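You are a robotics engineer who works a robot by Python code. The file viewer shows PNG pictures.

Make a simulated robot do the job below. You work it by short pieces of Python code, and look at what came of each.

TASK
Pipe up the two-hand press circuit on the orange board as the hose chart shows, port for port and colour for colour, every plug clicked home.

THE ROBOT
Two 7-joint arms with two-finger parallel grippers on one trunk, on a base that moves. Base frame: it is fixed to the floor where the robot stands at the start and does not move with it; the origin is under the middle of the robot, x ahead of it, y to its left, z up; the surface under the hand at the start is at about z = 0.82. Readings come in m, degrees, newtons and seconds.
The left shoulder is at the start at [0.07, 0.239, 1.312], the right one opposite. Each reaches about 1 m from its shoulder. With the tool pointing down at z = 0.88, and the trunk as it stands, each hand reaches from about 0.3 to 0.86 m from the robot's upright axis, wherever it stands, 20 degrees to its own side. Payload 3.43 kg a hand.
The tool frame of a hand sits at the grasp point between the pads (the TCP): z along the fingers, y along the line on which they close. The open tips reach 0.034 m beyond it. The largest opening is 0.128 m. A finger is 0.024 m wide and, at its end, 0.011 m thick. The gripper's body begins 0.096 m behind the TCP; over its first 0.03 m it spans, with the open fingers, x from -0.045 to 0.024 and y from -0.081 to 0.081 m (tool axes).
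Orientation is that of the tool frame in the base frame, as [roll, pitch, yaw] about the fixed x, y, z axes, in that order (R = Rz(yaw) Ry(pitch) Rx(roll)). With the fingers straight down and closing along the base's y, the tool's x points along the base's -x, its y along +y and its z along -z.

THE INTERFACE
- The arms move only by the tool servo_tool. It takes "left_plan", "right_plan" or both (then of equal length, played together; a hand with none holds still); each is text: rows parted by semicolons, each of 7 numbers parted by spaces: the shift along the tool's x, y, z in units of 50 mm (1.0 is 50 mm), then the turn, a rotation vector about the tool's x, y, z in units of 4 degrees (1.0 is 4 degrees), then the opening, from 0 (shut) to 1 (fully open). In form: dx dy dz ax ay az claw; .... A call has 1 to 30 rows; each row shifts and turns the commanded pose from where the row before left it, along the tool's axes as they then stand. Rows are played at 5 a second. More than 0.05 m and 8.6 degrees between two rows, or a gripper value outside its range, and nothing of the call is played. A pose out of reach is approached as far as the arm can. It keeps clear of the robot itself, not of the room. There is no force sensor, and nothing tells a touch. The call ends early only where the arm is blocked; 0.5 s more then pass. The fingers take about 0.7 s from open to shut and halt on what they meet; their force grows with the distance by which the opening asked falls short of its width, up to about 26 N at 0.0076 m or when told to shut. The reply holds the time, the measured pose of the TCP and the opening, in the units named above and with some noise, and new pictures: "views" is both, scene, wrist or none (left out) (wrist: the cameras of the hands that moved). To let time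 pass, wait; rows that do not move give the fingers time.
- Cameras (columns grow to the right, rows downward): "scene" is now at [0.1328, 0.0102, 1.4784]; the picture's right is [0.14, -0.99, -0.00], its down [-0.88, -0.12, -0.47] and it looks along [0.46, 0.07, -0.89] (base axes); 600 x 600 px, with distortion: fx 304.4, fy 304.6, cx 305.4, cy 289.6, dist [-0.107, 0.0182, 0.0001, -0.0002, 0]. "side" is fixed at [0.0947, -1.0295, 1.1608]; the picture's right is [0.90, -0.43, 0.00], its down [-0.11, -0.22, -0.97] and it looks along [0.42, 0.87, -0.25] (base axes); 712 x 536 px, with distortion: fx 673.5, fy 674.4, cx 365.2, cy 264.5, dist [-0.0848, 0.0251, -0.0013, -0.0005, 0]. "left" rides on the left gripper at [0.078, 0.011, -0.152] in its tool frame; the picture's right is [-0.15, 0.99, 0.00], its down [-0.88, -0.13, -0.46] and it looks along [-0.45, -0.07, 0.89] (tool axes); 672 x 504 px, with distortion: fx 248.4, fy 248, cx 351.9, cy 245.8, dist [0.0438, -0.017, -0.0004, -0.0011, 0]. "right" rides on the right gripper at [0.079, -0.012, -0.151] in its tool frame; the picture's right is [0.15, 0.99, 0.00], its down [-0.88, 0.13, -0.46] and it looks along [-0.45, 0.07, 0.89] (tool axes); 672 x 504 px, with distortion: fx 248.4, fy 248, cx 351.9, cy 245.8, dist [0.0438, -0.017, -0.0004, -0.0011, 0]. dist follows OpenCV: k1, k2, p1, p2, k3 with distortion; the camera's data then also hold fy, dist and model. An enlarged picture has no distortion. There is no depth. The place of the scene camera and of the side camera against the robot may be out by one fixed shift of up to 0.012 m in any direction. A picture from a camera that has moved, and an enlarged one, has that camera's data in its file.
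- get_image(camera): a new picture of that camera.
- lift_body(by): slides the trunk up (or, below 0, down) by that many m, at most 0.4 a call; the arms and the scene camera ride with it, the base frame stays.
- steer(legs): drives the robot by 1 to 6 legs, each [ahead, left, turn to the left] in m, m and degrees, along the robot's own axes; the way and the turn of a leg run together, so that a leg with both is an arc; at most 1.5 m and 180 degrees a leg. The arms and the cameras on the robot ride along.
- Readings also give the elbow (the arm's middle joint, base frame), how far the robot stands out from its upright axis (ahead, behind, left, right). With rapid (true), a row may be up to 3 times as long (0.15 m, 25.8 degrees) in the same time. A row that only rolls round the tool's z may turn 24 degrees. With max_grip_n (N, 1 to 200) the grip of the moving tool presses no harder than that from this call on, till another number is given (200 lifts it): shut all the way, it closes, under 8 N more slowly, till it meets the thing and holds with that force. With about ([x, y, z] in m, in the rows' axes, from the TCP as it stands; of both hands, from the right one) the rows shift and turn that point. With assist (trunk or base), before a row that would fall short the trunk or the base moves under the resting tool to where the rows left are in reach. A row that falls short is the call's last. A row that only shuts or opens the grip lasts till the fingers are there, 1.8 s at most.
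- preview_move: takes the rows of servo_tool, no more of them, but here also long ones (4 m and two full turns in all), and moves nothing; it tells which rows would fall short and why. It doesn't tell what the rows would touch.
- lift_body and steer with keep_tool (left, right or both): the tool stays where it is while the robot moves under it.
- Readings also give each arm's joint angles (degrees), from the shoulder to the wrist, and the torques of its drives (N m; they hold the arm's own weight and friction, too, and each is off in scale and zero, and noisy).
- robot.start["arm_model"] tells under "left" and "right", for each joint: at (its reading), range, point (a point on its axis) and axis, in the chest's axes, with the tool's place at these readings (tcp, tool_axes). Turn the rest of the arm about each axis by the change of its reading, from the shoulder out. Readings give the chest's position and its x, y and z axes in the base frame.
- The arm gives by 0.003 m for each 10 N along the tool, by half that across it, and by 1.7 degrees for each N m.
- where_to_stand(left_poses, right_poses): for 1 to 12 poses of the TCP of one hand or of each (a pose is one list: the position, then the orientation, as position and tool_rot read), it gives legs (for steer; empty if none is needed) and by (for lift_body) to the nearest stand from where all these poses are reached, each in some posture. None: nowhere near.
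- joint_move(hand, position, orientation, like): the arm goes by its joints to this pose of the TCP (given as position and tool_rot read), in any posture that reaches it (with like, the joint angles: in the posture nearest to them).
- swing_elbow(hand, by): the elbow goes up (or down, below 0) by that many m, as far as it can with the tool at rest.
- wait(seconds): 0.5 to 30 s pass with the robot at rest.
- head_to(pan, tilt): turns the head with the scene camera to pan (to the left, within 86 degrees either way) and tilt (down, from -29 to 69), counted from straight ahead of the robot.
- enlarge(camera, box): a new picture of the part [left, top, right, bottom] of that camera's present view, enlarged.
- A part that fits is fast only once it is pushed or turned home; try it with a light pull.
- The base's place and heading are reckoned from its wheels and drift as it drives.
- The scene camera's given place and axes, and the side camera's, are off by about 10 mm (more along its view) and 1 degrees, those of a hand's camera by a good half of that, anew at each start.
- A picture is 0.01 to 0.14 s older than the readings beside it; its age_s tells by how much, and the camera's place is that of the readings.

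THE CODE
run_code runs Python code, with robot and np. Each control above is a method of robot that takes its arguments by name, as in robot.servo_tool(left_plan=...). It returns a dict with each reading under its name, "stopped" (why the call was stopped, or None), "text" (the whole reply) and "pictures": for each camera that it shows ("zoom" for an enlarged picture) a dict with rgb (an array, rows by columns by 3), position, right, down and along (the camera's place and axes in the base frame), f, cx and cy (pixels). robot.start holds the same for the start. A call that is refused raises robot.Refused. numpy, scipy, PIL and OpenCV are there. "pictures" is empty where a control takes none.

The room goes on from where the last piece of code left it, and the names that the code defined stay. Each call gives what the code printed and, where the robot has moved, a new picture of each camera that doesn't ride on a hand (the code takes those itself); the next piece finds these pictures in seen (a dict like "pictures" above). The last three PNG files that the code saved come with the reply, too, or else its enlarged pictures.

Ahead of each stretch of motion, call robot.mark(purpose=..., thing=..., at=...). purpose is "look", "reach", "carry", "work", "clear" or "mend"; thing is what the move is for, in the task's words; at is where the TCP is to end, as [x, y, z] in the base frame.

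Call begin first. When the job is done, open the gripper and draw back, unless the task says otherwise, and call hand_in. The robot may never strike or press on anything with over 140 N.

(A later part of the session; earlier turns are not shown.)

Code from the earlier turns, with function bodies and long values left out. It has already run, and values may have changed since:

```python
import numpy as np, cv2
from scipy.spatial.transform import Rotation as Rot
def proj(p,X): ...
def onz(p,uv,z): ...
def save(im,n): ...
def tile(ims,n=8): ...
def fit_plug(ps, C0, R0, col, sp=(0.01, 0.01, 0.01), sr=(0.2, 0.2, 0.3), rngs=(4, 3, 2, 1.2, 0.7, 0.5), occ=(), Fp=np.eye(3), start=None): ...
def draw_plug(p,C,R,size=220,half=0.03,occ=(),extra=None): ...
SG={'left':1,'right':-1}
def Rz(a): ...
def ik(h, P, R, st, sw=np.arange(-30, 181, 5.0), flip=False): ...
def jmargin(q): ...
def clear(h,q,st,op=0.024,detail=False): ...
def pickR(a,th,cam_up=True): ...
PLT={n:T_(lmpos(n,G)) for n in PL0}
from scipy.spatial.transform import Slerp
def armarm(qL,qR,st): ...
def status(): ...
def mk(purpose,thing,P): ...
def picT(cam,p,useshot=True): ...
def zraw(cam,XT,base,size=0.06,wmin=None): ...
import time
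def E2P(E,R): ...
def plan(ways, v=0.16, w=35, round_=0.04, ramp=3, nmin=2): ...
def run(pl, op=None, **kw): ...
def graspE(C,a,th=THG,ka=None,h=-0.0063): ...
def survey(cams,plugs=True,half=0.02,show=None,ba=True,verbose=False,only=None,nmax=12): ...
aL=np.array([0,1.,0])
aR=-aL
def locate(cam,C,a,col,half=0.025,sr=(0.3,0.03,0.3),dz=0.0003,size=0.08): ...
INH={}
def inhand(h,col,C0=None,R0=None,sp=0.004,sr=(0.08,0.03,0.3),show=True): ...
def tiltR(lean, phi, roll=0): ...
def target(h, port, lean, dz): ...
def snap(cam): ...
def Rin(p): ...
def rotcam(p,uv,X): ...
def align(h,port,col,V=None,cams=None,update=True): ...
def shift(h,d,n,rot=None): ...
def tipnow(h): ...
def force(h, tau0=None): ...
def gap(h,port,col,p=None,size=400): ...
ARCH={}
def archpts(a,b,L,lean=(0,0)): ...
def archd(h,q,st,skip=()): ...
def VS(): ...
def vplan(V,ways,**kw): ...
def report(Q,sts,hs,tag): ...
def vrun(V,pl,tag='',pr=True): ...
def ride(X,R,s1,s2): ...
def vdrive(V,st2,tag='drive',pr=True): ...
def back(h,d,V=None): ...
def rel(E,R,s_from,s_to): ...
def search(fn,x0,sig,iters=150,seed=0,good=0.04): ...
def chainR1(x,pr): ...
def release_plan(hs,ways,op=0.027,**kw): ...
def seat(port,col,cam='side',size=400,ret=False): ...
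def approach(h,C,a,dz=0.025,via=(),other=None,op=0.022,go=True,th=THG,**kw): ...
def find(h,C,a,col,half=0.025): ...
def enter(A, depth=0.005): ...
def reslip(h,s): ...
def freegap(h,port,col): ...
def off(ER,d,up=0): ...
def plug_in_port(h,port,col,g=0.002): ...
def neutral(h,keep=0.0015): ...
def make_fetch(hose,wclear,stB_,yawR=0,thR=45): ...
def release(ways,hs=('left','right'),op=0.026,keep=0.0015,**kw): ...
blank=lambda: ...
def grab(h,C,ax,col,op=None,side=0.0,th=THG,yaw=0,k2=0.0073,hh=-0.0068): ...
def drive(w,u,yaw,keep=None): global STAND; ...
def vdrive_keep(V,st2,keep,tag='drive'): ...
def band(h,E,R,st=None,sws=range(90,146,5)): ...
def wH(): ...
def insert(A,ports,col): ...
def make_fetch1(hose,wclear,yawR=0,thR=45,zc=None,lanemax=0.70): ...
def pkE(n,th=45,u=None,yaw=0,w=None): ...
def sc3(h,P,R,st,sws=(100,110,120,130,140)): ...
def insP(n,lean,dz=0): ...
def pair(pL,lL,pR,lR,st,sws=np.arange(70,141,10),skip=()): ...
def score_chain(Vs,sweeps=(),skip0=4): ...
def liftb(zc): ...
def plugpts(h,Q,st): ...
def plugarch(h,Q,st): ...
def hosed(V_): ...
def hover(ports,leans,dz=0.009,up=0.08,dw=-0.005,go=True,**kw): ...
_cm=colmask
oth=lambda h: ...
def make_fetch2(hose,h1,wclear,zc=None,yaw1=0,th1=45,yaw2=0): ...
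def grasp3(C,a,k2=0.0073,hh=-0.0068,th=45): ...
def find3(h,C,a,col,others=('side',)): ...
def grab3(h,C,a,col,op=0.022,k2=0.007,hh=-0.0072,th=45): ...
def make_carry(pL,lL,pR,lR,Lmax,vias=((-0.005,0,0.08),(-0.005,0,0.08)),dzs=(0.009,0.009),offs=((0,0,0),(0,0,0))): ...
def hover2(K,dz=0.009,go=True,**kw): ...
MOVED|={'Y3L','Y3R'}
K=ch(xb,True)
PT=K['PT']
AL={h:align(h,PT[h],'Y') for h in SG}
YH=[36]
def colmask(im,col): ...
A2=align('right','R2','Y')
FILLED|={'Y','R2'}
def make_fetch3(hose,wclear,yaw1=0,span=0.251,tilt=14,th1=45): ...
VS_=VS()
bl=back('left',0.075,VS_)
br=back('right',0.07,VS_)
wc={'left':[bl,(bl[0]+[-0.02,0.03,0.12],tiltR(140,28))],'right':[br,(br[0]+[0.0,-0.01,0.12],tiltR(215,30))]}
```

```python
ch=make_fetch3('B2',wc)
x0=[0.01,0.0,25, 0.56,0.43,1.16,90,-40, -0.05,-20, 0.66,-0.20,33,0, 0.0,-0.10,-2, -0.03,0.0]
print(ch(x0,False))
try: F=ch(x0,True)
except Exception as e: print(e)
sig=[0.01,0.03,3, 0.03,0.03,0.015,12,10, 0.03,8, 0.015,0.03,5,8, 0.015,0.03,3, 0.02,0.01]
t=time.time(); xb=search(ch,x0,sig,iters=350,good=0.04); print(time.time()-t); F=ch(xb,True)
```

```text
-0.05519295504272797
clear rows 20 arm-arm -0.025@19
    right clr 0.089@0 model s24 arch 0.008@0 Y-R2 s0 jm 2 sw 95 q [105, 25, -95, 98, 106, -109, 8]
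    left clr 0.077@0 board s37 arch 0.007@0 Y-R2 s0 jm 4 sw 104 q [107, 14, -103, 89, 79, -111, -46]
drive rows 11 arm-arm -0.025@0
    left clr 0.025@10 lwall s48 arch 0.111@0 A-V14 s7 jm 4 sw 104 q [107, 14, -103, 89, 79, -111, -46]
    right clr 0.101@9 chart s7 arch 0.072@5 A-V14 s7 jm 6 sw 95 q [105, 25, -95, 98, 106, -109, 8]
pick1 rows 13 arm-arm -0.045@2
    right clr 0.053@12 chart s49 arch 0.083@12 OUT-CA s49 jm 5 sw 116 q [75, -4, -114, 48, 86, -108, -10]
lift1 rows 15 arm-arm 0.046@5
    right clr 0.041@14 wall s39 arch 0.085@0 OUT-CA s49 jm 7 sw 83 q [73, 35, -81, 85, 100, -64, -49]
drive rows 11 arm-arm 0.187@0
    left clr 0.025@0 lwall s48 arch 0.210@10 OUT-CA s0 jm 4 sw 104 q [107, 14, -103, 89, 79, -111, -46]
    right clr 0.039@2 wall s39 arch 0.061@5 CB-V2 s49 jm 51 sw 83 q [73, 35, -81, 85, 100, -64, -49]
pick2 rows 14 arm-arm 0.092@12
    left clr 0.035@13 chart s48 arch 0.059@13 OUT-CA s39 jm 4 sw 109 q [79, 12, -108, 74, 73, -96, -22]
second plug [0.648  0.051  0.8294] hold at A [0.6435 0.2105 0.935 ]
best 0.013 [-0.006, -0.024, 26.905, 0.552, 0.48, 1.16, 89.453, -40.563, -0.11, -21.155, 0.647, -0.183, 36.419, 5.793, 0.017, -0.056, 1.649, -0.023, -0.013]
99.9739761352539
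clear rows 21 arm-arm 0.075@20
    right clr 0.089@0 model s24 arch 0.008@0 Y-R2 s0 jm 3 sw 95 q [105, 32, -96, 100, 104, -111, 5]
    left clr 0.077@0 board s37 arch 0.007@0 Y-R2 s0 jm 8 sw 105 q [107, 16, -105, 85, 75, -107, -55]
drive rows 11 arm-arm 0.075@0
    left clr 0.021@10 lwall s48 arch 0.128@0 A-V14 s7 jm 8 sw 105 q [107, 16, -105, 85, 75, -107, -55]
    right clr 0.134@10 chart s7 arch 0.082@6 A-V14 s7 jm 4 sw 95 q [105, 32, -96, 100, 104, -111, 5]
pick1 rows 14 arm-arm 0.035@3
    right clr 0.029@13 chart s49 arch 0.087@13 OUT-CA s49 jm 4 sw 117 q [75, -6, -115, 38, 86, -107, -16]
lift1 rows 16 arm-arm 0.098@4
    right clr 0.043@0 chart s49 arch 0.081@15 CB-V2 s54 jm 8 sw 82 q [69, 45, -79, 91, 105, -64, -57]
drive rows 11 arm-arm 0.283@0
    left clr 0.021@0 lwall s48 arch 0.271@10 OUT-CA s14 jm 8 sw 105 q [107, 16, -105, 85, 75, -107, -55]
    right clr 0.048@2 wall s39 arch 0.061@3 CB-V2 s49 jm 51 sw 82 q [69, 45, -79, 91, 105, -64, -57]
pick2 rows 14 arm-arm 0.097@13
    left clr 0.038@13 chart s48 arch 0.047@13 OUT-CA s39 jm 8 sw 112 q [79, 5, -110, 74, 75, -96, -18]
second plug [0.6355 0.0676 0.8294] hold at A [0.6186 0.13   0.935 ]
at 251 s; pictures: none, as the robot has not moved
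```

```python
def static(n,yaw1=0):
    a1=Rz(yaw1)@aR; Eg=graspE(PLT[n],a1); Rg=pickR(a1,45)
    def fn(x,pr):
        st=(x[0],x[1],x[2],1.29); qs=[]
        for E,R,sw in((Eg,Rg,(118,128)),(Eg+[0,-0.03,0.14],tiltR(270,-35),(112,)),(Eg+[-0.03,-0.07,0.305],tiltR(270,-15),(97,))):
            q,_=ik('right',E2P(E,R),R,st,list(sw))
            if len(q)<len(sw): return -1
            qs+=list(q)
        qs=np.array(qs); R=tiltR(x[6],x[7]); qL,_=ik('left',E2P(np.array(x[3:6]),R),R,st,[x[8]-7,x[8]+7])
        if len(qL)<2: return -1
        t=[clear('right',qs,st,0.03).min(),jmargin(qs).min()/120,(qs[:,3].min()-20)/400,clear('left',qL,st,0.03).min(),jmargin(qL).min()/150,(qL[:,3].min()-25)/400,min(armarm(np.tile(q,(4,1)),qs,st).min() for q in qL)-0.01,0.065-x[0],0.05+(x[5]-1.15),0.05+(115-x[8])/500]
        if pr: print(np.round(t,3),qs.round(0)[0],qL.round(0)[0])
        return min(t)
    return fn
fn=static('B2R')
for x0s in([0.02,-0.03,28,0.6,0.45,1.17,90,-30,100],[0.02,-0.03,28,0.45,0.40,1.25,130,0,100],[0.02,0.03,18,0.6,0.45,1.3,150,30,100],[0.02,-0.05,30,0.3,0.40,1.17,180,30,100]):
    x=search(fn,x0s,[0.015,0.04,5,0.05,0.04,0.04,20,20,8],iters=700,good=0.045); fn(x,True)
```

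```text
best 0.047 [0.018, -0.029, 29.565, 0.608, 0.453, 1.167, 89.072, -29.289, 100.637]
[0.068 0.072 0.072 0.048 0.057 0.115 0.05  0.047 0.067 0.079] [  76.   -2. -116.   49.   90. -106.   -8.] [ 102.   11.  -93.   71.   75. -106.  -65.]
best 0.046 [0.016, -0.054, 32.52, 0.487, 0.379, 1.263, 128.064, -13.444, 105.385]
[0.063 0.071 0.063 0.046 0.049 0.13  0.103 0.049 0.163 0.069] [  76.   -2. -116.   45.   91. -106.   -9.] [ 117.   16.  -98.   77.  110. -108.  -25.]
best 0.048 [0.014, 0.009, 22.723, 0.633, 0.419, 1.322, 147.457, -0.269, 105.057]
[0.052 0.067 0.069 0.048 0.051 0.049 0.129 0.051 0.222 0.07 ] [  76.   -6. -115.   48.   87. -107.  -11.] [ 117.   11.  -98.   45.  111. -107.  -21.]
best 0.047 [0.017, -0.11, 40.272, 0.385, 0.36, 1.213, 178.173, -11.312, 106.47]
[0.059 0.072 0.048 0.047 0.087 0.154 0.139 0.048 0.113 0.067] [  76.    1. -117.   39.   94. -106.  -10.] [ 115.   22. -100.   86.  117. -102.   21.]
at 251 s; pictures: none, as the robot has not moved
```

```python
def score_chain(Vs,sweeps=(),skip0=4):
    m=1
    for i,V_ in enumerate(Vs):
        if V_ is None: return -1
        Q=V_['Q']; st=V_['st']; N=len(Q['left']); ix=np.arange(N-1,(skip0 if i==0 else 0)-1,-2)
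        m=min(m,armarm(Q['left'][ix],Q['right'][ix],st).min()-0.01)
        for h in SG:
            if np.ptp(Q[h],axis=0).max()<1e-6: continue
            m=min(m,clear(h,Q[h][ix],st,0.03).min(),jmargin(Q[h]).min()/110,(Q[h][:,3].min()-18)/300,archd(h,Q[h][ix],st)[0].min()+0.02)
    for V_,st2 in sweeps:
        s1=np.array(V_['st'])
        for s in(0.2,0.4,0.6,0.8,1):
            for h in SG:
                sk=tuple(s1+(np.array(st2)-s1)*s); m=min(m,clear(h,V_['q'][h][None],sk,0.03)[0],archd(h,V_['q'][h][None],sk)[0][0])
    return m
x0=[0.018,-0.04,30, 0.608,0.453,1.167,89,-29, -0.08,-15, 0.65,-0.215,35,3, 0.012,-0.07,1.5, -0.025,-0.008]
print(ch(x0,False)); xb=search(ch,x0,np.array(sig)*0.6,iters=300,good=0.04); F=ch(xb,True)
```

```text
0.02103690681651718
best 0.023 [0.018, -0.04, 29.801, 0.605, 0.453, 1.167, 91.216, -30.149, -0.081, -17.061, 0.65, -0.211, 34.252, 2.913, 0.011, -0.073, 1.184, -0.025, -0.008]
clear rows 20 arm-arm 0.065@19
    right clr 0.089@0 model s24 arch 0.008@0 Y-R2 s0 jm 3 sw 94 q [105, 32, -95, 103, 106, -107, 11]
    left clr 0.077@0 board s37 arch 0.007@0 Y-R2 s0 jm 12 sw 101 q [106, 10, -101, 70, 81, -103, -64]
drive rows 11 arm-arm 0.065@0
    left clr 0.061@10 lwall s48 arch 0.115@0 A-V14 s0 jm 12 sw 101 q [106, 10, -101, 70, 81, -103, -64]
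    right clr 0.122@9 chart s7 arch 0.076@5 A-V14 s7 jm 8 sw 94 q [105, 32, -95, 103, 106, -107, 11]
pick1 rows 13 arm-arm 0.042@2
    right clr 0.059@12 chart s49 arch 0.080@12 OUT-CA s49 jm 5 sw 115 q [75, -3, -113, 46, 88, -108, -9]
lift1 rows 15 arm-arm 0.108@4
    right clr 0.026@14 wall s39 arch 0.083@0 OUT-CA s49 jm 7 sw 83 q [71, 45, -80, 90, 104, -64, -54]
drive rows 11 arm-arm 0.278@0
    left clr 0.025@10 wall s32 arch 0.282@10 OUT-CA s14 jm 12 sw 101 q [106, 10, -101, 70, 81, -103, -64]
    right clr 0.025@1 wall s39 arch 0.080@3 CB-V2 s53 jm 51 sw 83 q [71, 45, -80, 90, 104, -64, -54]
pick2 rows 15 arm-arm 0.095@14
    left clr 0.028@0 wall s32 arch 0.047@10 OUT-CA s14 jm 12 sw 114 q [80, 4, -112, 71, 77, -95, -19]
second plug [0.6376 0.04   0.8294] hold at A [0.6453 0.1455 0.935 ]
at 251 s; pictures: none, as the robot has not moved
```

```python
V1=vrun(VS_,vplan(VS_,F['w1'],v=0.2,w=40),'clear',False); print(V1['Q']['right'][::2].round(0), jmargin(V1['Q']['right']).round(0))
wc['right']=[back('right',0.06,VS_),(br[0]+[0.02,-0.01,0.12],tiltR(225,35))]
ch=make_fetch3('B2',wc)
x0=[0.018,-0.04,30, 0.59,0.46,1.167,89,-29, -0.085,-12, 0.645,-0.215,35,-12, -0.005,-0.07,1.5, -0.02,-0.008]
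print(ch(x0,False)); xb=search(ch,x0,np.array(sig)*0.6,iters=250,good=0.04); F=ch(xb,True)
```

```text
[[  62.   43.  -98.  129.   11.  -79.   86.]
 [  64.   44.  -98.  136.   13.  -84.   87.]
 [  70.   48.  -96.  141.   25.  -82.   81.]
 [  80.   52.  -93.  140.   44.  -74.   68.]
 [  88.   54.  -90.  136.   65.  -71.   51.]
 [  94.   51.  -90.  130.   80.  -76.   40.]
 [  98.   46.  -90.  123.   90.  -84.   31.]
 [ 100.   41.  -90.  116.   97.  -93.   24.]
 [ 103.   36.  -92.  109.  103. -100.   17.]
 [ 105.   33.  -95.  104.  106. -106.   12.]] [15. 12.  8.  4.  3.  3.  4.  6.  8. 11. 14. 18. 21. 25. 22. 18. 15. 11.  9.  8.]
0.024530349590316997
best 0.04 [0.016, -0.041, 29.517, 0.595, 0.47, 1.166, 86.838, -33.491, -0.095, -8.799, 0.634, -0.2, 34.394, -10.551, -0.0, -0.069, 1.93, -0.018, -0.009]
clear rows 21 arm-arm 0.124@20
    right clr 0.088@0 model s24 arch 0.008@0 Y-R2 s0 jm 4 sw 98 q [110, 38, -100, 107, 107, -96, 7]
    left clr 0.077@0 board s37 arch 0.007@0 Y-R2 s0 jm 13 sw 102 q [106, 13, -102, 75, 77, -102, -65]
drive rows 11 arm-arm 0.124@0
    left clr 0.045@10 lwall s48 arch 0.123@0 A-V14 s7 jm 13 sw 102 q [106, 13, -102, 75, 77, -102, -65]
    right clr 0.130@10 wall s47 arch 0.080@5 A-V14 s7 jm 19 sw 98 q [110, 38, -100, 107, 107, -96, 7]
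pick1 rows 14 arm-arm 0.061@4
    right clr 0.061@13 chart s49 arch 0.099@13 OUT-CA s49 jm 10 sw 125 q [78, -5, -122, 44, 96, -104, -10]
lift1 rows 15 arm-arm 0.111@4
    right clr 0.067@14 wall s39 arch 0.103@0 OUT-CA s49 jm 11 sw 93 q [79, 49, -94, 100, 99, -49, -34]
drive rows 11 arm-arm 0.292@0
    left clr 0.040@10 wall s7 arch 0.280@10 OUT-CA s14 jm 13 sw 102 q [106, 13, -102, 75, 77, -102, -65]
    right clr 0.067@0 wall s39 arch 0.072@5 OUT-CA s32 jm 44 sw 93 q [79, 49, -94, 100, 99, -49, -34]
pick2 rows 15 arm-arm 0.089@13
    left clr 0.040@14 chart s48 arch 0.033@14 OUT-CA s39 jm 12 sw 115 q [80, 4, -113, 72, 77, -94, -19]
second plug [0.6216 0.0507 0.8294] hold at A [0.6383 0.1357 0.935 ]
at 251 s; pictures: none, as the robot has not moved
```

```python
mk('clear','yellow hose Y-Button R port 2',E2P(*F['w1']['right'][-1]))
ok=release(F['w1'],v=0.2,w=40,op=0.024); print(ok); status()
ims=[seat(p,'Y','scene') for p in('Y','R2')]+[seat(p,'Y','side') for p in('Y','R2')]
save(tile(ims,4),'z1'); VV=vdrive(VS(),F['stA'])
```

```text
True
t 256.9 stand [-0.317 -0.228 -0.488  1.288]
left E [ 0.4403 -0.0787  1.1665] z [ 0.308  0.46  -0.832] x [0.451 0.7   0.554] op 0.0236 q [ 107.   14. -102.   77.   78. -102.  -64.] sw 102 clr 0.176 chart 0.306
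right E [ 0.2241 -0.4457  1.1354] z [-0.07  -0.128 -0.989] x [-0.5   -0.854  0.146] op 0.0236 q [ 111.   38. -100.  109.  107.  -96.    9.] sw 98 clr 0.22 model 0.344
Y scene face above port mm 0.30 ring gap -0.40 (0.91) xy [ 0.1 -0. ] tilt [-0.021 -0.006] n 51 rms 0.091
R2 scene face above port mm -0.99 ring gap -0.85 (0.93) xy [-0.2  0.1] tilt [-0.027 -0.002] n 41 rms 0.087
Y side face above port mm -0.94 ring gap -0.90 (0.55) xy [ 0.5 -0.1] tilt [-0.015  0.003] n 60 rms 0.099
R2 side face above port mm 0.01 ring gap 0.25 (0.94) xy [-0.2 -0.1] tilt [ 0.01  -0.012] n 79 rms 0.054
drive rows 11 arm-arm 0.125@0
    left clr 0.041@10 lwall s48 arch 0.126@0 A-V14 s7 jm 13 sw 102 q [107, 14, -102, 77, 78, -102, -64]
    right clr 0.131@10 chart s7 arch 0.082@5 A-V14 s7 jm 19 sw 98 q [111, 38, -100, 109, 107, -96, 9]
at 257 s; pictures: scene, side, z1.png
```

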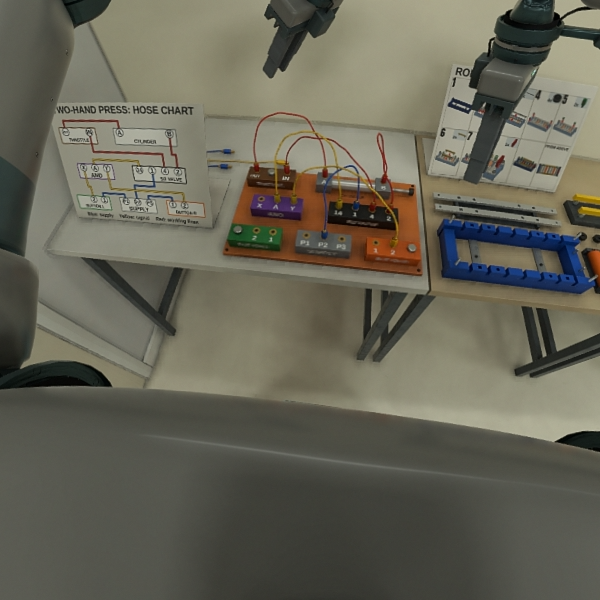

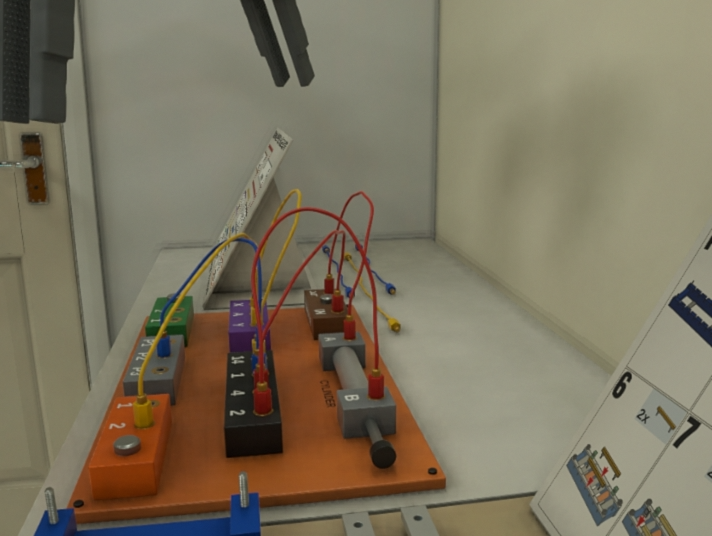

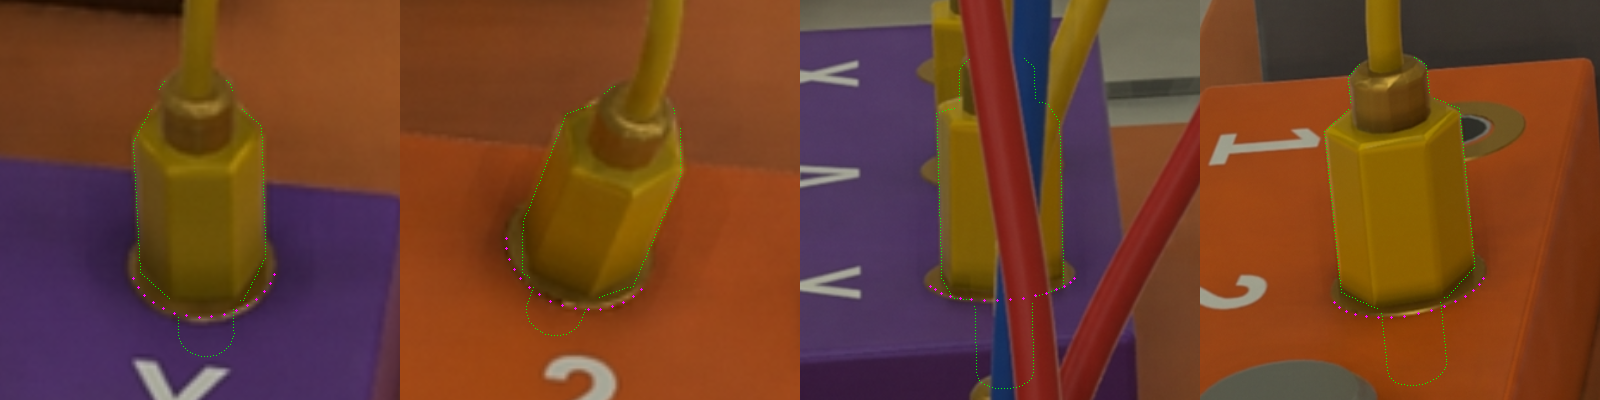

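```python
mk('reach','blue hose plug for Button R port 1',E2P(F['Eg'],pickR(aR,45)))
drive(*F['stA'][:3]); survey(['scene'],nmax=6); status()
C=PLT['B2R'].copy(); band('right',graspE(C,aR),pickR(aR,45))
V=approach('right',C,aR,via=F['via1'],go=False); blank()
```

```text
scene 2 of 6 L2 Y1R | mean offset mm [ 5.6 -1.5 -0. ] sd [0.  0.7 0. ]
t 260.0 stand [ 0.01  -0.042 29.983  1.289]
left E [0.5862 0.4707 1.1678] z [ 0.03   0.555 -0.831] x [0.035 0.831 0.556] op 0.0236 q [ 107.   14. -102.   77.   78. -102.  -64.] sw 102 clr 0.04 lwall 0.306
right E [0.5876 0.0436 1.135 ] z [ 0.002 -0.148 -0.989] x [ 0.004 -0.989  0.148] op 0.0236 q [ 111.   38. -100.  109.  107.  -96.    9.] sw 98 clr 0.125 chart 0.344
right [(90, 29, -2), (95, 33, 0), (100, 36, 1), (105, 40, 3), (110, 44, 5), (115, 48, 7), (120, 52, 9), (125, 56, 11), (130, 60, 13), (135, 64, 15), (140, 68, 10), (145, 71, 6)]
 rows 12 arm-arm 0.067@3
    right clr 0.077@11 chart s49 arch 0.109@11 OUT-CA s49 jm 9 sw 122 q [80, -3, -120, 47, 95, -106, -9]
at 260 s; pictures: scene, side, blank.png
```

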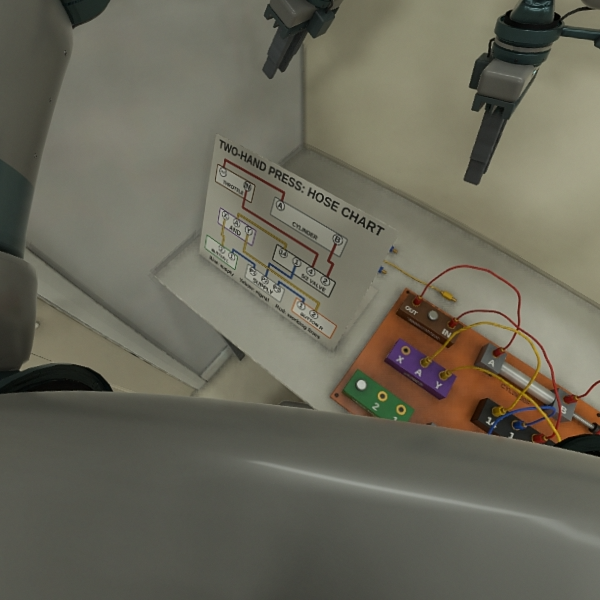

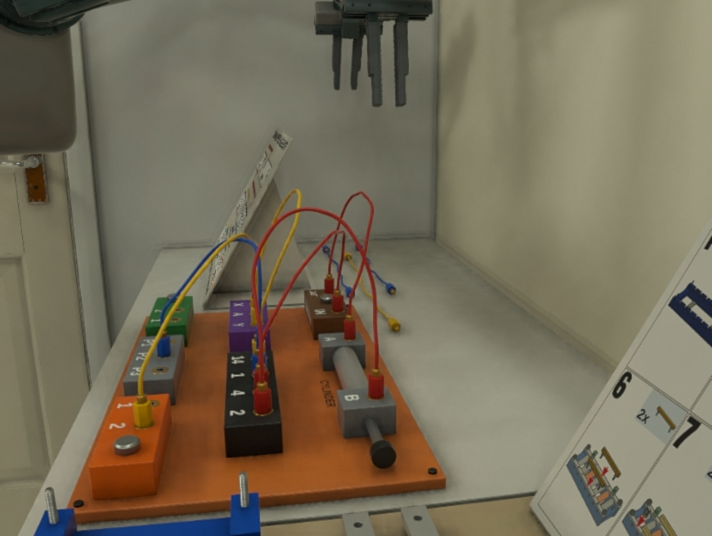

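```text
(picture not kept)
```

```python
V=approach('right',C,aR,via=F['via1']); MOVED|={'B2L','B2R'}; status()
C,ax=find('right',C,aR,'B'); print(C-PLT['B2R'])
```

```text
rows 12 arm-arm 0.067@3
    right clr 0.077@11 chart s49 arch 0.109@11 OUT-CA s49 jm 9 sw 122 q [80, -3, -120, 47, 95, -106, -9]
t 263.7 stand [ 0.01  -0.042 29.983  1.289]
left E [0.588  0.4734 1.1665] z [ 0.029  0.551 -0.834] x [0.035 0.833 0.552] op 0.0236 q [ 107.   14. -102.   77.   78. -102.  -64.] sw 102 clr 0.039 lwall 0.306
right E [0.6135 0.1368 0.8543] z [ 0.001 -0.708 -0.706] x [-0.004 -0.706  0.708] op 0.0215 q [  80.   -2. -119.   50.   95. -106.   -7.] sw 121 clr 0.084 chart 0.286
plug [0.6137 0.1374 0.8262] axis [-0.0054 -0.9999 -0.0122] roll -0.0 n 133 rms 0.059
[ 0.0025  0.0011 -0.0007]
at 264 s; pictures: scene, side, z1.png
```

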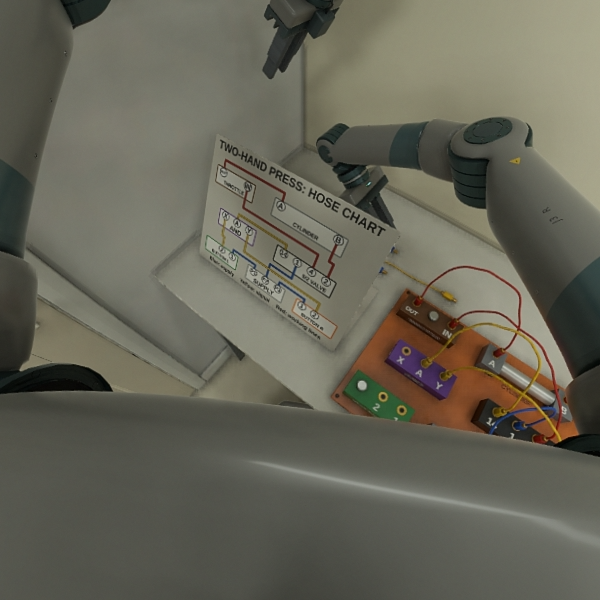

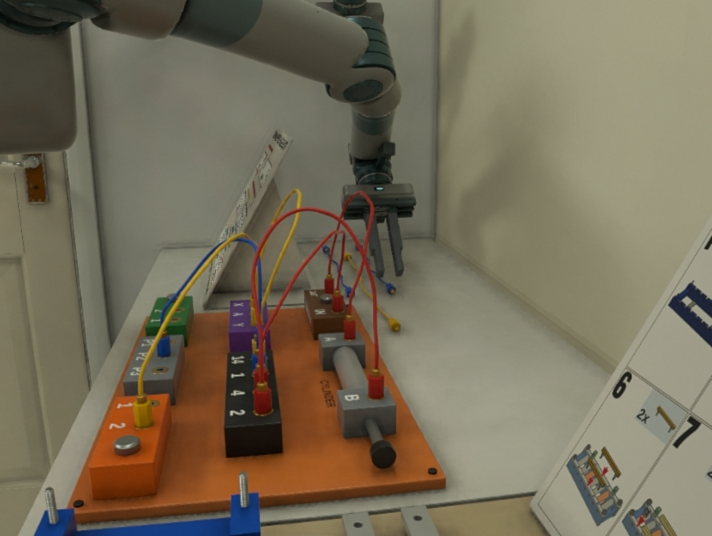

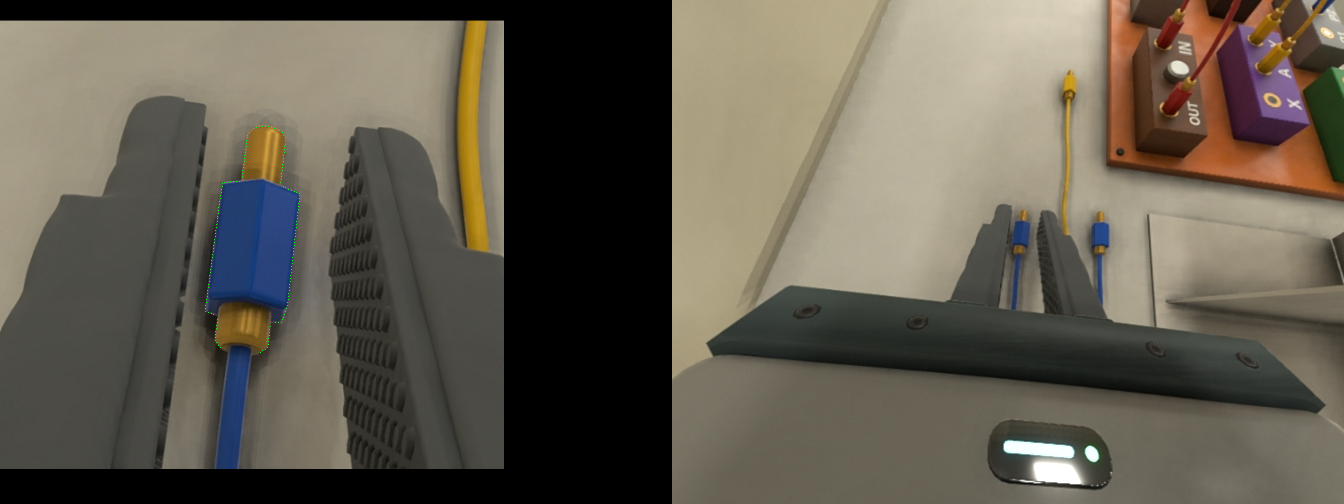

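```python
grab('right',C,ax,'B',op=0.022,k2=0.0076); status()
pl=plan(F['w4'],v=0.16,w=35); V=vrun(VS(),pl); V5=vdrive(V,F['stB']); print(back('right',0,V5)[0])
```

```text
rows 4 arm-arm 0.131@0
    right clr 0.050@3 chart s49 arch 0.092@3 OUT-CA s49 jm 9 sw 121 q [76, -5, -119, 42, 93, -105, -12]
opening 0.0149 E-target [ 0.2 -0.7  1.8]
right in hand [-1.22 -0.05 37.14] axis [ 0.7075 -0.0118  0.7066] pitch 45.0 tip [15.8  -0.34 54.15] n 125 rms 0.067
expected [-0.57  0.   35.82] K2 along 7.1 K depth 5.4
t 265.6 stand [ 0.01  -0.042 29.983  1.292]
left E [0.588  0.473  1.1664] z [ 0.029  0.551 -0.834] x [0.035 0.833 0.552] op 0.0236 q [ 107.   14. -102.   77.   78. -102.  -64.] sw 103 clr 0.04 lwall 0.306
right E [0.6139 0.1376 0.8297] z [-0.008 -0.713 -0.701] x [-0.003 -0.701  0.713] op 0.0149 q [  77.   -5. -121.   42.   94. -105.  -11.] sw 123 clr 0.056 chart 0.276
 rows 15 arm-arm 0.117@4
    right clr 0.064@0 chart s49 arch 0.099@0 OUT-CA s49 jm 11 sw 91 q [77, 49, -91, 99, 99, -50, -35]
drive rows 11 arm-arm 0.300@0
    left clr 0.040@0 lwall s48 arch 0.278@10 OUT-CA s14 jm 14 sw 103 q [107, 14, -102, 77, 78, -102, -64]
    right clr 0.067@0 wall s39 arch 0.074@5 OUT-CA s32 jm 45 sw 91 q [77, 49, -91, 99, 99, -50, -35]
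[ 0.6379 -0.2075  0.9304]
at 266 s; pictures: scene, side, z1.png
```

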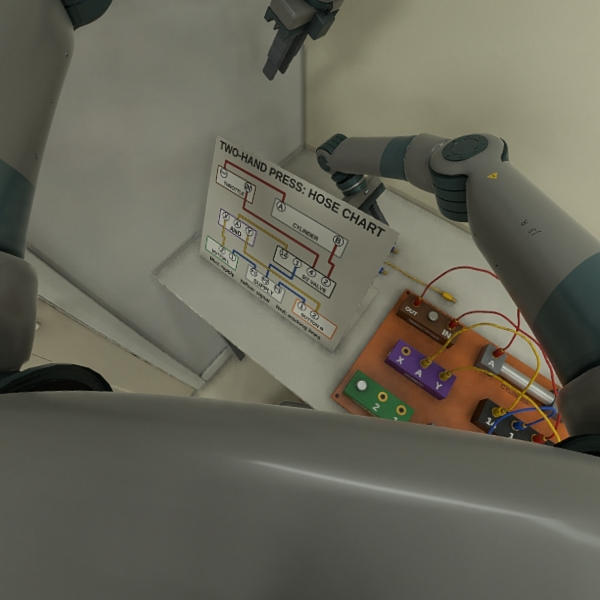

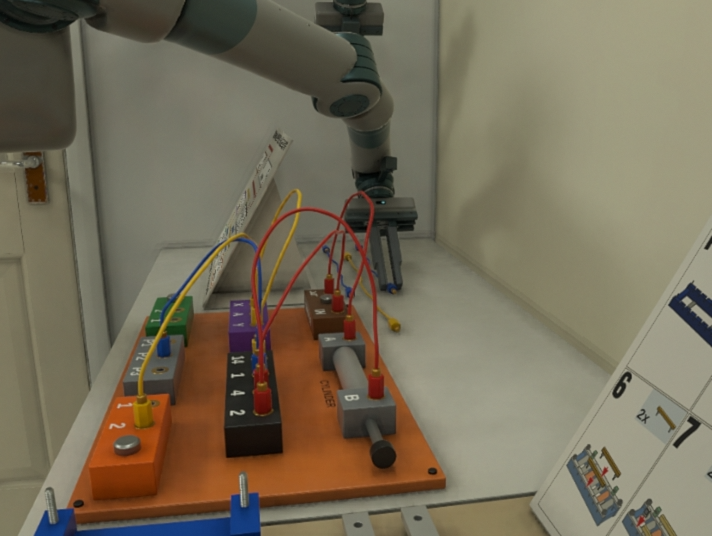

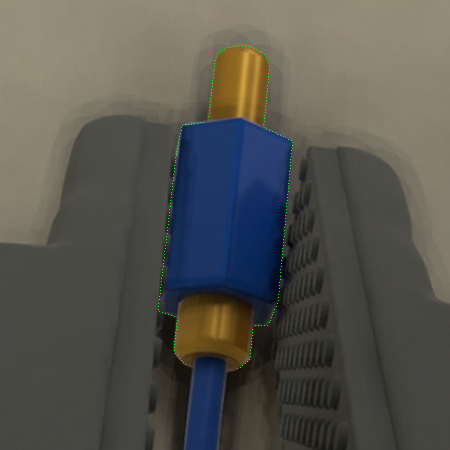

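```python
mk('carry','blue hose for P3-Button R port 1',E2P(*F['hold'])); run(pl); status()
drive(*F['stB'][:3]); survey(['scene'],nmax=6); status()
f,p=locate('scene',F['Cn'],aL,'B',half=0.04,size=0.13,dz=0.002)
save(draw_plug(p,f['C'],f['R'],500,0.06),'z1')
```

```text
t 269.8 stand [ 0.01  -0.042 29.983  1.29 ]
left E [0.5878 0.4725 1.166 ] z [ 0.029  0.553 -0.833] x [0.038 0.832 0.554] op 0.0236 q [ 107.   14. -102.   77.   78. -102.  -64.] sw 103 clr 0.039 lwall 0.306
right E [0.6401 0.1363 0.9348] z [-0.165  0.539 -0.826] x [ 0.244 -0.789 -0.564] op 0.0149 q [ 78.  50. -93. 101.  98. -49. -33.] sw 92 clr 0.074 wall 0.382
scene 5 of 6 L2 R1 B1R Y1R P1 | mean offset mm [ 1.   3.8 -0. ] sd [1.1 1.  0. ]
t 272.1 stand [ 0.002 -0.069  1.779  1.29 ]
left E [0.752  0.1097 1.1679] z [ 0.288  0.473 -0.833] x [0.425 0.716 0.554] op 0.0236 q [ 107.   14. -102.   77.   78. -102.  -64.] sw 103 clr 0.044 wall 0.306
right E [ 0.6379 -0.2105  0.9348] z [ 0.11   0.552 -0.826] x [-0.159 -0.811 -0.563] op 0.0149 q [ 78.  50. -93. 101.  98. -49. -33.] sw 92 clr 0.121 chart2 0.382
plug [0.6586 0.0515 0.8203] axis [-0.0774  0.9828 -0.1676] roll 1.0 n 101 rms 0.063
at 272 s; pictures: scene, side, z1.png
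```

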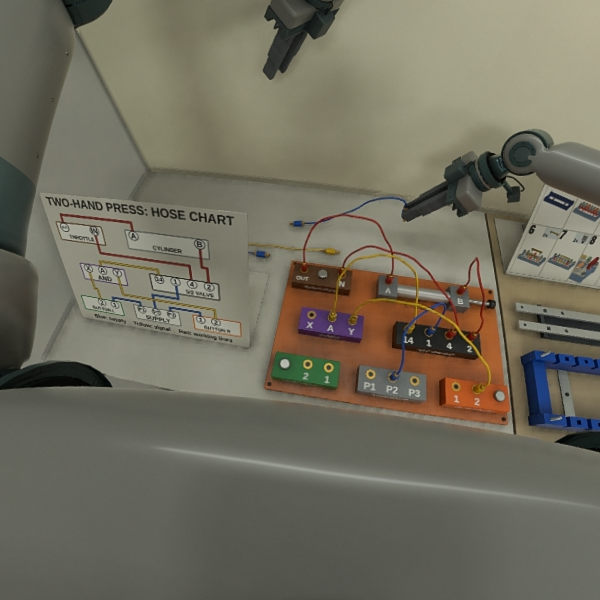

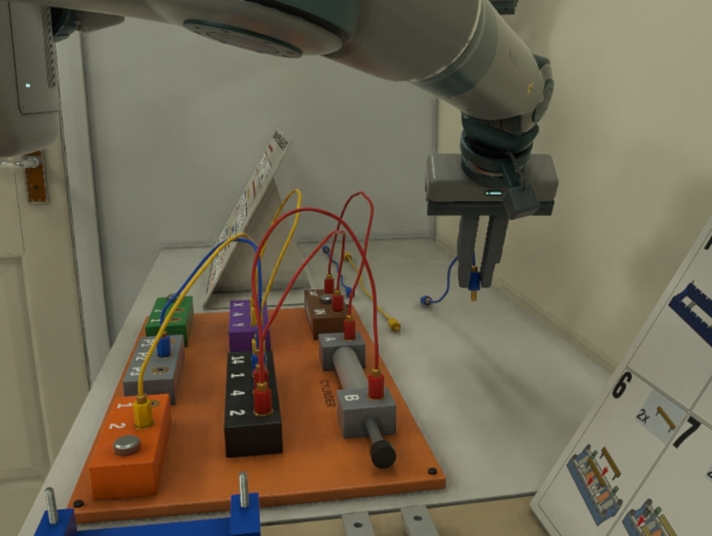

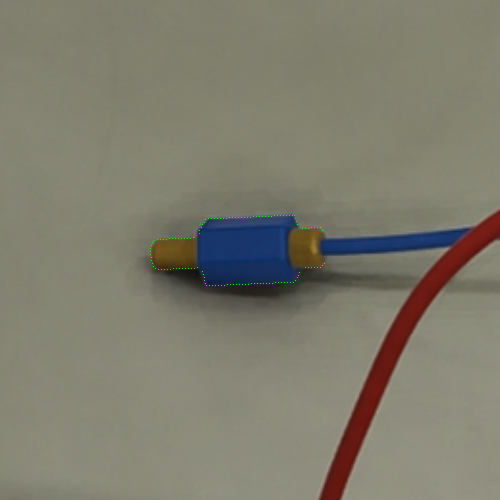

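```python
def locate2(f,p,col,z=0.829,side=True):
    C0=onz(p,proj(p,f['C']),z)[0]; ps=[picT(c,zraw(c,[C0],snap(c),0.08)) for c in(('scene','side') if side else('scene',))]
    f2=fit_plug(ps,C0,f['R'],col,sp=(0.005,0.005,0.001 if side else 0.0003),sr=(0.3,0.3,0.3)); print(f2['C'],f2['R'][:,2],f2['n'],round(f2['rms'],3))
    save(tile([draw_plug(p_,f2['C'],f2['R'],400,0.04) for p_ in ps],2),'z1'); return f2['C'].copy(),f2['R'][:,2].copy()
C2,a2=locate2(f,p,'B'); E2,R2_=grasp3(C2,a2); band('left',E2,R2_)
pl=plan({'left':[(E2+[0.005,0.02,0.17],tiltR(90,-22)),(E2+[0,0,0.025],R2_)]},v=0.18,w=38,ramp=3.5); V=vrun(VS(),pl)
V_=vrun(V,vplan(V,{'left':[(E2,R2_)]}))
```

```text
[0.6511 0.05   0.8295] [ 0.0145  0.964  -0.2655] 164 0.084
left [(90, -34, 9), (95, -19, 11), (100, -3, 14), (105, 12, 17), (110, 28, 20), (115, 43, 23), (120, 58, 24), (125, 72, 23), (130, 86, 21), (135, 98, 16), (140, 98, 12), (145, 98, 8)]
 rows 13 arm-arm 0.103@12
    left clr 0.042@0 wall s7 arch 0.063@10 OUT-CA s15 jm 13 sw 112 q [82, 4, -110, 69, 77, -95, -24]
 rows 3 arm-arm 0.100@2
    left clr 0.036@2 chart s48 arch 0.061@2 OUT-CA s39 jm 20 sw 113 q [79, 3, -111, 67, 75, -93, -25]
at 272 s; pictures: z1.png
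```

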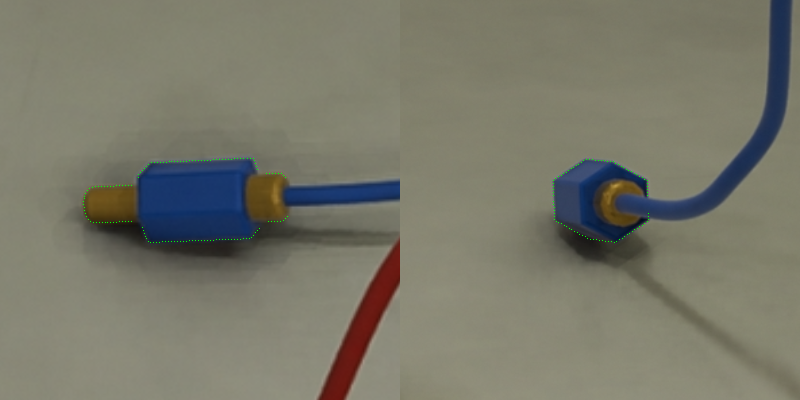

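```python
mk('reach','blue hose plug for P3',E2P(E2,R2_)); run(pl,{'left':0.022}); status()
C,ax=find3('left',C2,a2,'B'); V_=vrun(VS(),plan({'left':[grasp3(C,ax)]}))
```

```text
t 275.2 stand [ 0.002 -0.069  1.779  1.29 ]
left E [0.6519 0.0522 0.855 ] z [ 0.004  0.495 -0.869] x [0.009 0.869 0.495] op 0.0219 q [  83.    4. -112.   71.   79.  -93.  -23.] sw 115 clr 0.064 chart 0.302
right E [ 0.6381 -0.2092  0.9343] z [ 0.111  0.554 -0.825] x [-0.158 -0.81  -0.565] op 0.0149 q [ 78.  50. -93. 101.  98. -49. -33.] sw 92 clr 0.121 chart2 0.382
hand only [0.6514 0.0513 0.8287] [-0.0008  0.9608 -0.2773] roll 1.1 131 0.068
 rows 3 arm-arm 0.104@0
    left clr 0.043@2 chart s48 arch 0.064@2 OUT-CA s39 jm 22 sw 115 q [80, 3, -112, 66, 78, -92, -24]
at 275 s; pictures: scene, side, z1.png
```

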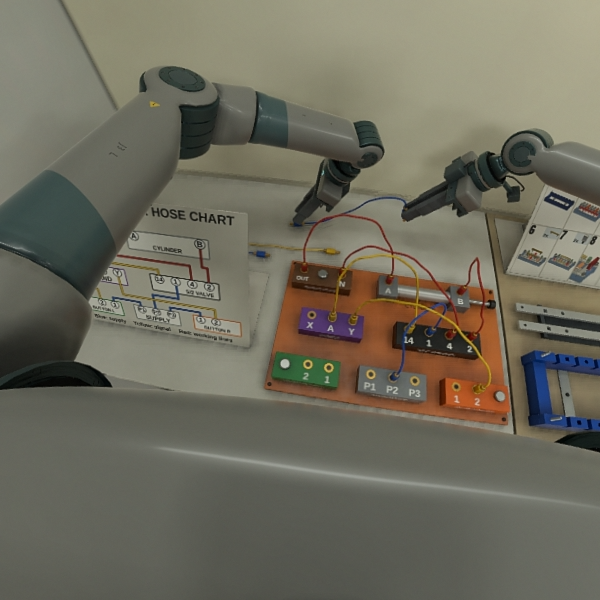

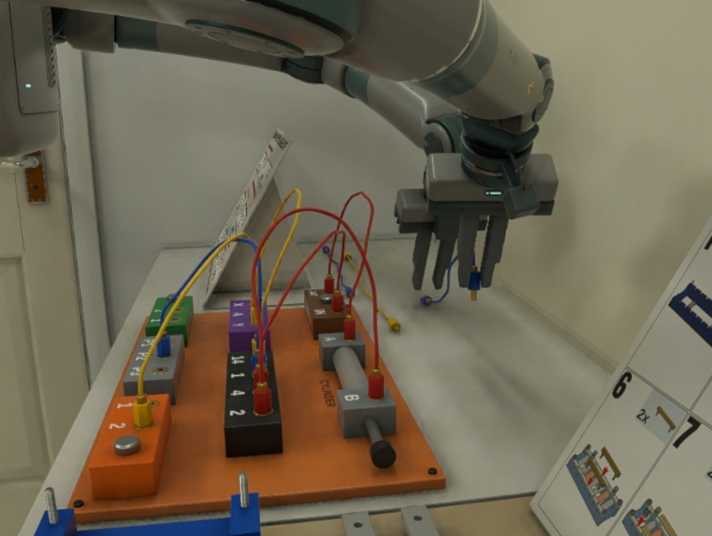

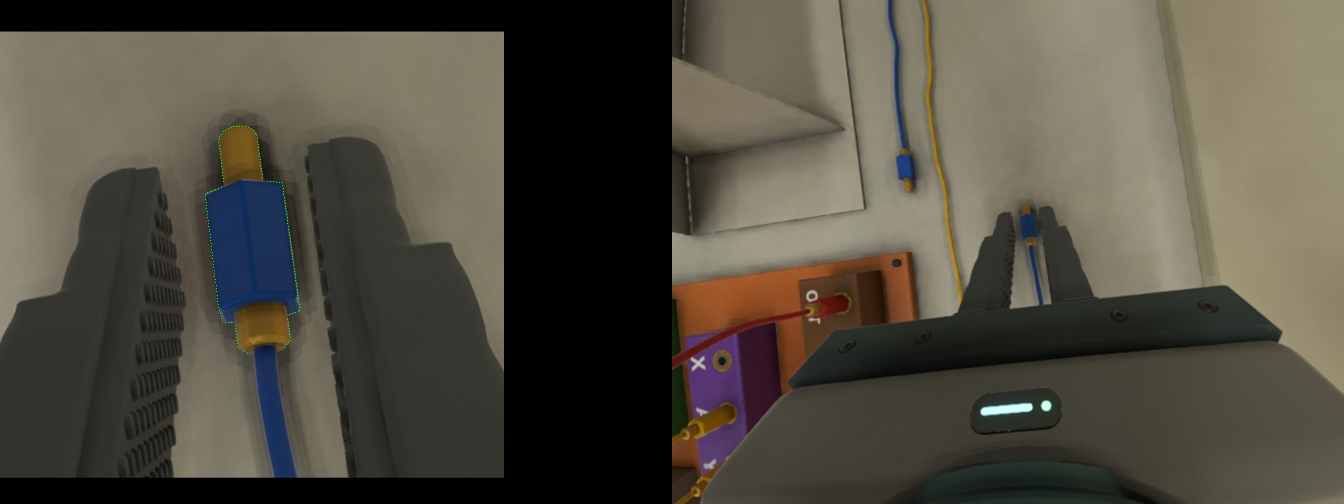

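```python
grab3('left',C,ax,'B',k2=0.0066); status()
VS_=VS()
for lL,lR in((160,200),(155,205),(150,210),(147,212)):
    qs={}
    for h,p_,l in(('left','P3',lL),('right','R1',lR)):
        E,R=target(h,p_,l,-0.013); qs[h]=ik(h,E2P(E,R),R,(-0.31,-0.29,0,1.29),[90])[0]
    print(lL,lR,armarm(qs['left'],qs['right'],(-0.31,-0.29,0,1.29)).round(3),[jmargin(qs[h]).round(0) for h in SG],[clear(h,qs[h],(-0.31,-0.29,0,1.29)).round(3) for h in SG])
```

```text
rows 4 arm-arm 0.102@3
    left clr 0.044@3 chart s48 arch 0.062@3 OUT-CA s39 jm 22 sw 115 q [81, 3, -112, 67, 78, -92, -24]
opening 0.0144 E-target [-1.1 -2.9  1.2] low 0.8247
left in hand [ 2.16 -0.11 37.47] axis [0.7181 0.0039 0.696 ] pitch 45.9 tip [19.44 -0.02 54.22] n 130 rms 0.056
expected [ 0.42  0.   36.24] K2 along 4.6 K depth 7.4
t 276.8 stand [ 0.002 -0.069  1.779  1.29 ]
left E [0.6503 0.0469 0.8317] z [ 0.005  0.483 -0.876] x [-0.001  0.876  0.483] op 0.0144 q [  81.    4. -112.   68.   78.  -92.  -22.] sw 115 clr 0.047 chart 0.297
right E [ 0.6382 -0.2092  0.934 ] z [ 0.11   0.554 -0.825] x [-0.158 -0.81  -0.565] op 0.0149 q [ 78.  50. -93. 101.  98. -49. -33.] sw 92 clr 0.121 chart2 0.382
160 200 [0.02] [array([19.]), array([19.])] [array([0.098]), array([0.097])]
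155 205 [0.036] [array([19.]), array([19.])] [array([0.096]), array([0.094])]
150 210 [0.041] [array([20.]), array([20.])] [array([0.093]), array([0.087])]
147 212 [0.043] [array([20.]), array([20.])] [array([0.092]), array([0.085])]
at 277 s; pictures: scene, side, z1.png
```

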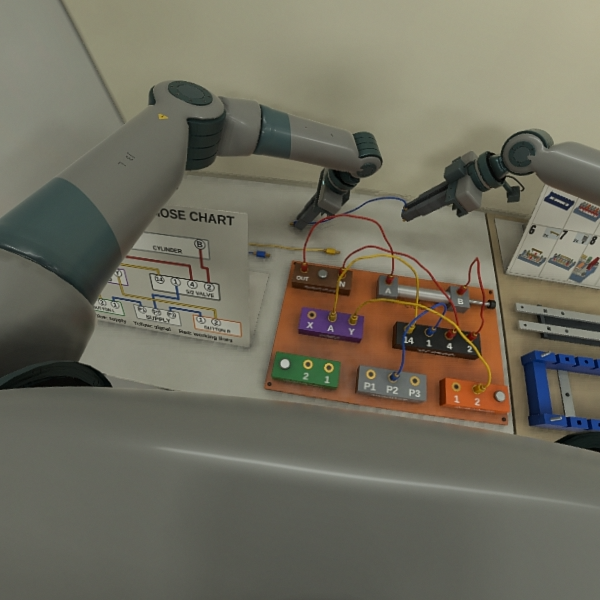

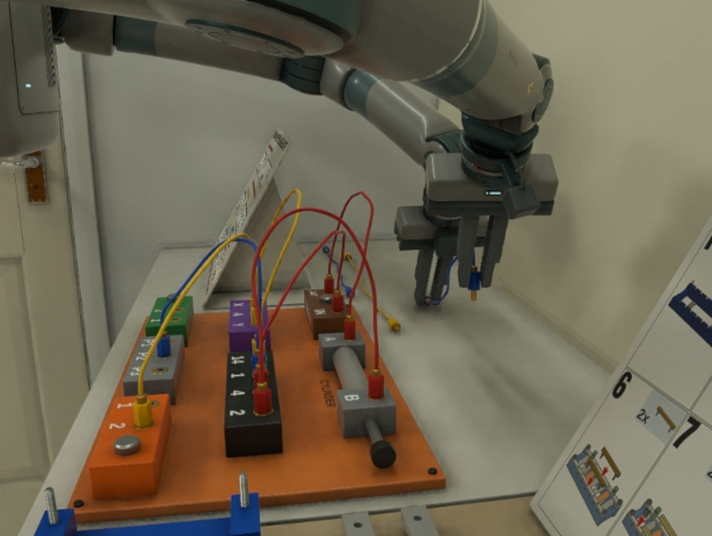

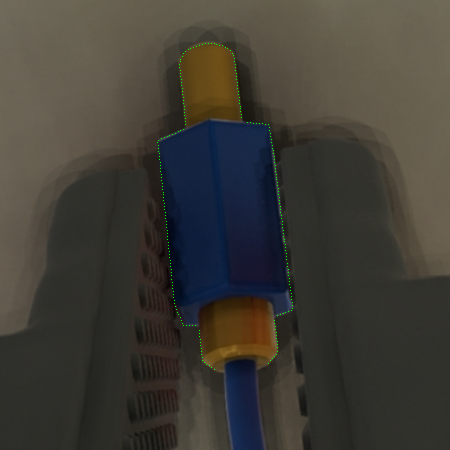

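```python
ch=make_carry('P3',152,'R1',208,0.27,vias=((-0.03,0.012,0.045),(-0.03,-0.012,0.045)))
x0=[-0.33,-0.28,0,0.25,-0.20,1.125,0.25,-0.36,1.125,135,35,225,35]
xb=search(ch,x0,[0.02,0.03,2,0.02,0.02,0.01,0.02,0.02,0.01,10,6,10,6],iters=150,good=0.036); K=ch(xb,True)
```

```text
best 0.036 [-0.33, -0.28, 0.0, 0.25, -0.2, 1.125, 0.25, -0.36, 1.125, 135.0, 35.0, 225.0, 35.0]
lift rows 14 arm-arm 0.108@0
    left clr 0.049@0 chart s48 arch 0.061@2 OUT-CA s15 jm 17 sw 83 q [90, 44, -80, 127, 74, -71, 40]
    right clr 0.118@0 chart2 s37 arch 0.083@8 OUT-CA s7 jm 17 sw 92 q [100, 45, -93, 127, 75, -62, 43]
drive rows 11 arm-arm 0.121@0
    left clr 0.052@0 lwall s49 arch 0.076@6 A-V14 s0 jm 17 sw 83 q [90, 44, -80, 127, 74, -71, 40]
    right clr 0.210@0 wall s0 arch 0.080@4 A-V14 s7 jm 17 sw 92 q [100, 45, -93, 127, 75, -62, 43]
hover rows 11 arm-arm 0.040@10
    left clr 0.116@10 board s32 arch 0.007@10 P2-V1 s8 jm 11 sw 91 q [61, 34, -91, 123, 19, -68, 70]
    right clr 0.100@10 model s24 arch 0.004@10 Y-R2 s1 jm 10 sw 98 q [69, 38, -100, 124, 19, -63, 76]
plug-arch [0.086 0.052 0.023] hose span [0.23 0.22 0.21 0.2  0.19 0.18 0.18 0.17 0.16 0.16 0.15 0.15 0.15 0.14 0.13 0.13 0.12 0.11 0.1  0.09 0.09 0.08]
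at 277 s; pictures: none, as the robot has not moved
```

```python
mk('carry','blue hose P3-Button R port 1',E2P(*K['HR']))
run(plan(K['w1'],v=0.18,w=38)); status(); VV=vdrive(VS(),K['stI'])
drive(*K['stI'][:3]); survey(['scene'],nmax=6); status()
for h in SG: INH[h],_=inhand(h,'B',sp=0.001,sr=(0.03,0.01,0.3))
hover2(K); status(); PT=K['PT']
AL={h:align(h,PT[h],'B') for h in SG}
save(tile(AL['left']['ims']+AL['right']['ims'],3),'z1')
```

```text
t 281.0 stand [ 0.002 -0.069  1.779  1.291]
left E [0.5798 0.0317 1.1235] z [ 0.418 -0.39  -0.82 ] x [-0.599  0.561 -0.572] op 0.0144 q [ 92.  45. -83. 128.  74. -69.  41.] sw 85 clr 0.049 lwall 0.261
right E [ 0.5841 -0.1284  1.1261] z [ 0.391  0.418 -0.82 ] x [-0.558 -0.601 -0.572] op 0.0149 q [ 98.  44. -89. 128.  75. -65.  43.] sw 89 clr 0.213 wall 0.261
drive rows 11 arm-arm 0.122@0
    left clr 0.049@0 lwall s49 arch 0.079@5 A-V14 s0 jm 16 sw 85 q [92, 45, -83, 128, 74, -69, 41]
    right clr 0.213@0 wall s0 arch 0.080@4 A-V14 s7 jm 16 sw 89 q [98, 44, -89, 128, 75, -65, 43]
scene 5 of 6 P3 Y1R L2 B1R X | mean offset mm [-0.2  0.9 -0. ] sd [0.3 0.3 0. ]
t 284.2 stand [-0.331 -0.281 -0.431  1.29 ]
left E [ 0.2484 -0.2025  1.123 ] z [ 0.402 -0.406 -0.821] x [-0.575  0.585 -0.571] op 0.0144 q [ 92.  45. -83. 128.  74. -69.  41.] sw 85 clr 0.276 lwall 0.261
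right E [ 0.2467 -0.3633  1.1251] z [ 0.409  0.401 -0.82 ] x [-0.583 -0.576 -0.572] op 0.0149 q [ 98.  44. -89. 128.  75. -65.  43.] sw 89 clr 0.243 model 0.261
left in hand [ 1.82 -0.13 38.22] axis [0.7217 0.0073 0.6922] pitch 46.2 tip [19.19  0.05 54.88] n 115 rms 0.064
right in hand [-1.15 -0.03 37.3 ] axis [ 0.7153 -0.0082  0.6988] pitch 45.7 tip [16.06 -0.22 54.12] n 130 rms 0.086
 rows 11 arm-arm 0.040@10
    left clr 0.116@10 board s32 arch 0.007@10 P2-V1 s8 jm 10 sw 92 q [62, 35, -92, 123, 18, -68, 72]
    right clr 0.099@10 model s24 arch 0.005@10 Y-R2 s1 jm 10 sw 96 q [67, 38, -98, 124, 18, -64, 74]
t 286.9 stand [-0.331 -0.281 -0.431  1.29 ]
left E [ 0.2689 -0.2515  0.9013] z [ 0.637 -0.342 -0.691] x [-0.611  0.323 -0.723] op 0.0144 q [ 62.  35. -92. 124.  18. -69.  72.] sw 92 clr 0.119 board 0.227
right E [ 0.269  -0.3373  0.8996] z [ 0.629  0.34  -0.699] x [-0.621 -0.32  -0.715] op 0.0149 q [ 66.  38. -96. 124.  19. -65.  73.] sw 95 clr 0.102 model 0.231
left P3 tip-port mm [-2.51  0.83 10.28] axis [ 0.006  0.007 -1.   ] shift [-1.   0.9  1.5] {'left': 131, 'right': 61, 'side': 63} left(-1.6,0.6) right(2.2,1.8) side(-0.2,-0.2)
right R1 tip-port mm [-1.78 -0.08  9.44] axis [ 0.007  0.01  -1.   ] shift [-1.8 -0.9 -0.4] {'right': 88, 'left': 52} right(2.1,1.0) left(-2.1,1.2) side no ring
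at 287 s; pictures: scene, side, z1.png
```

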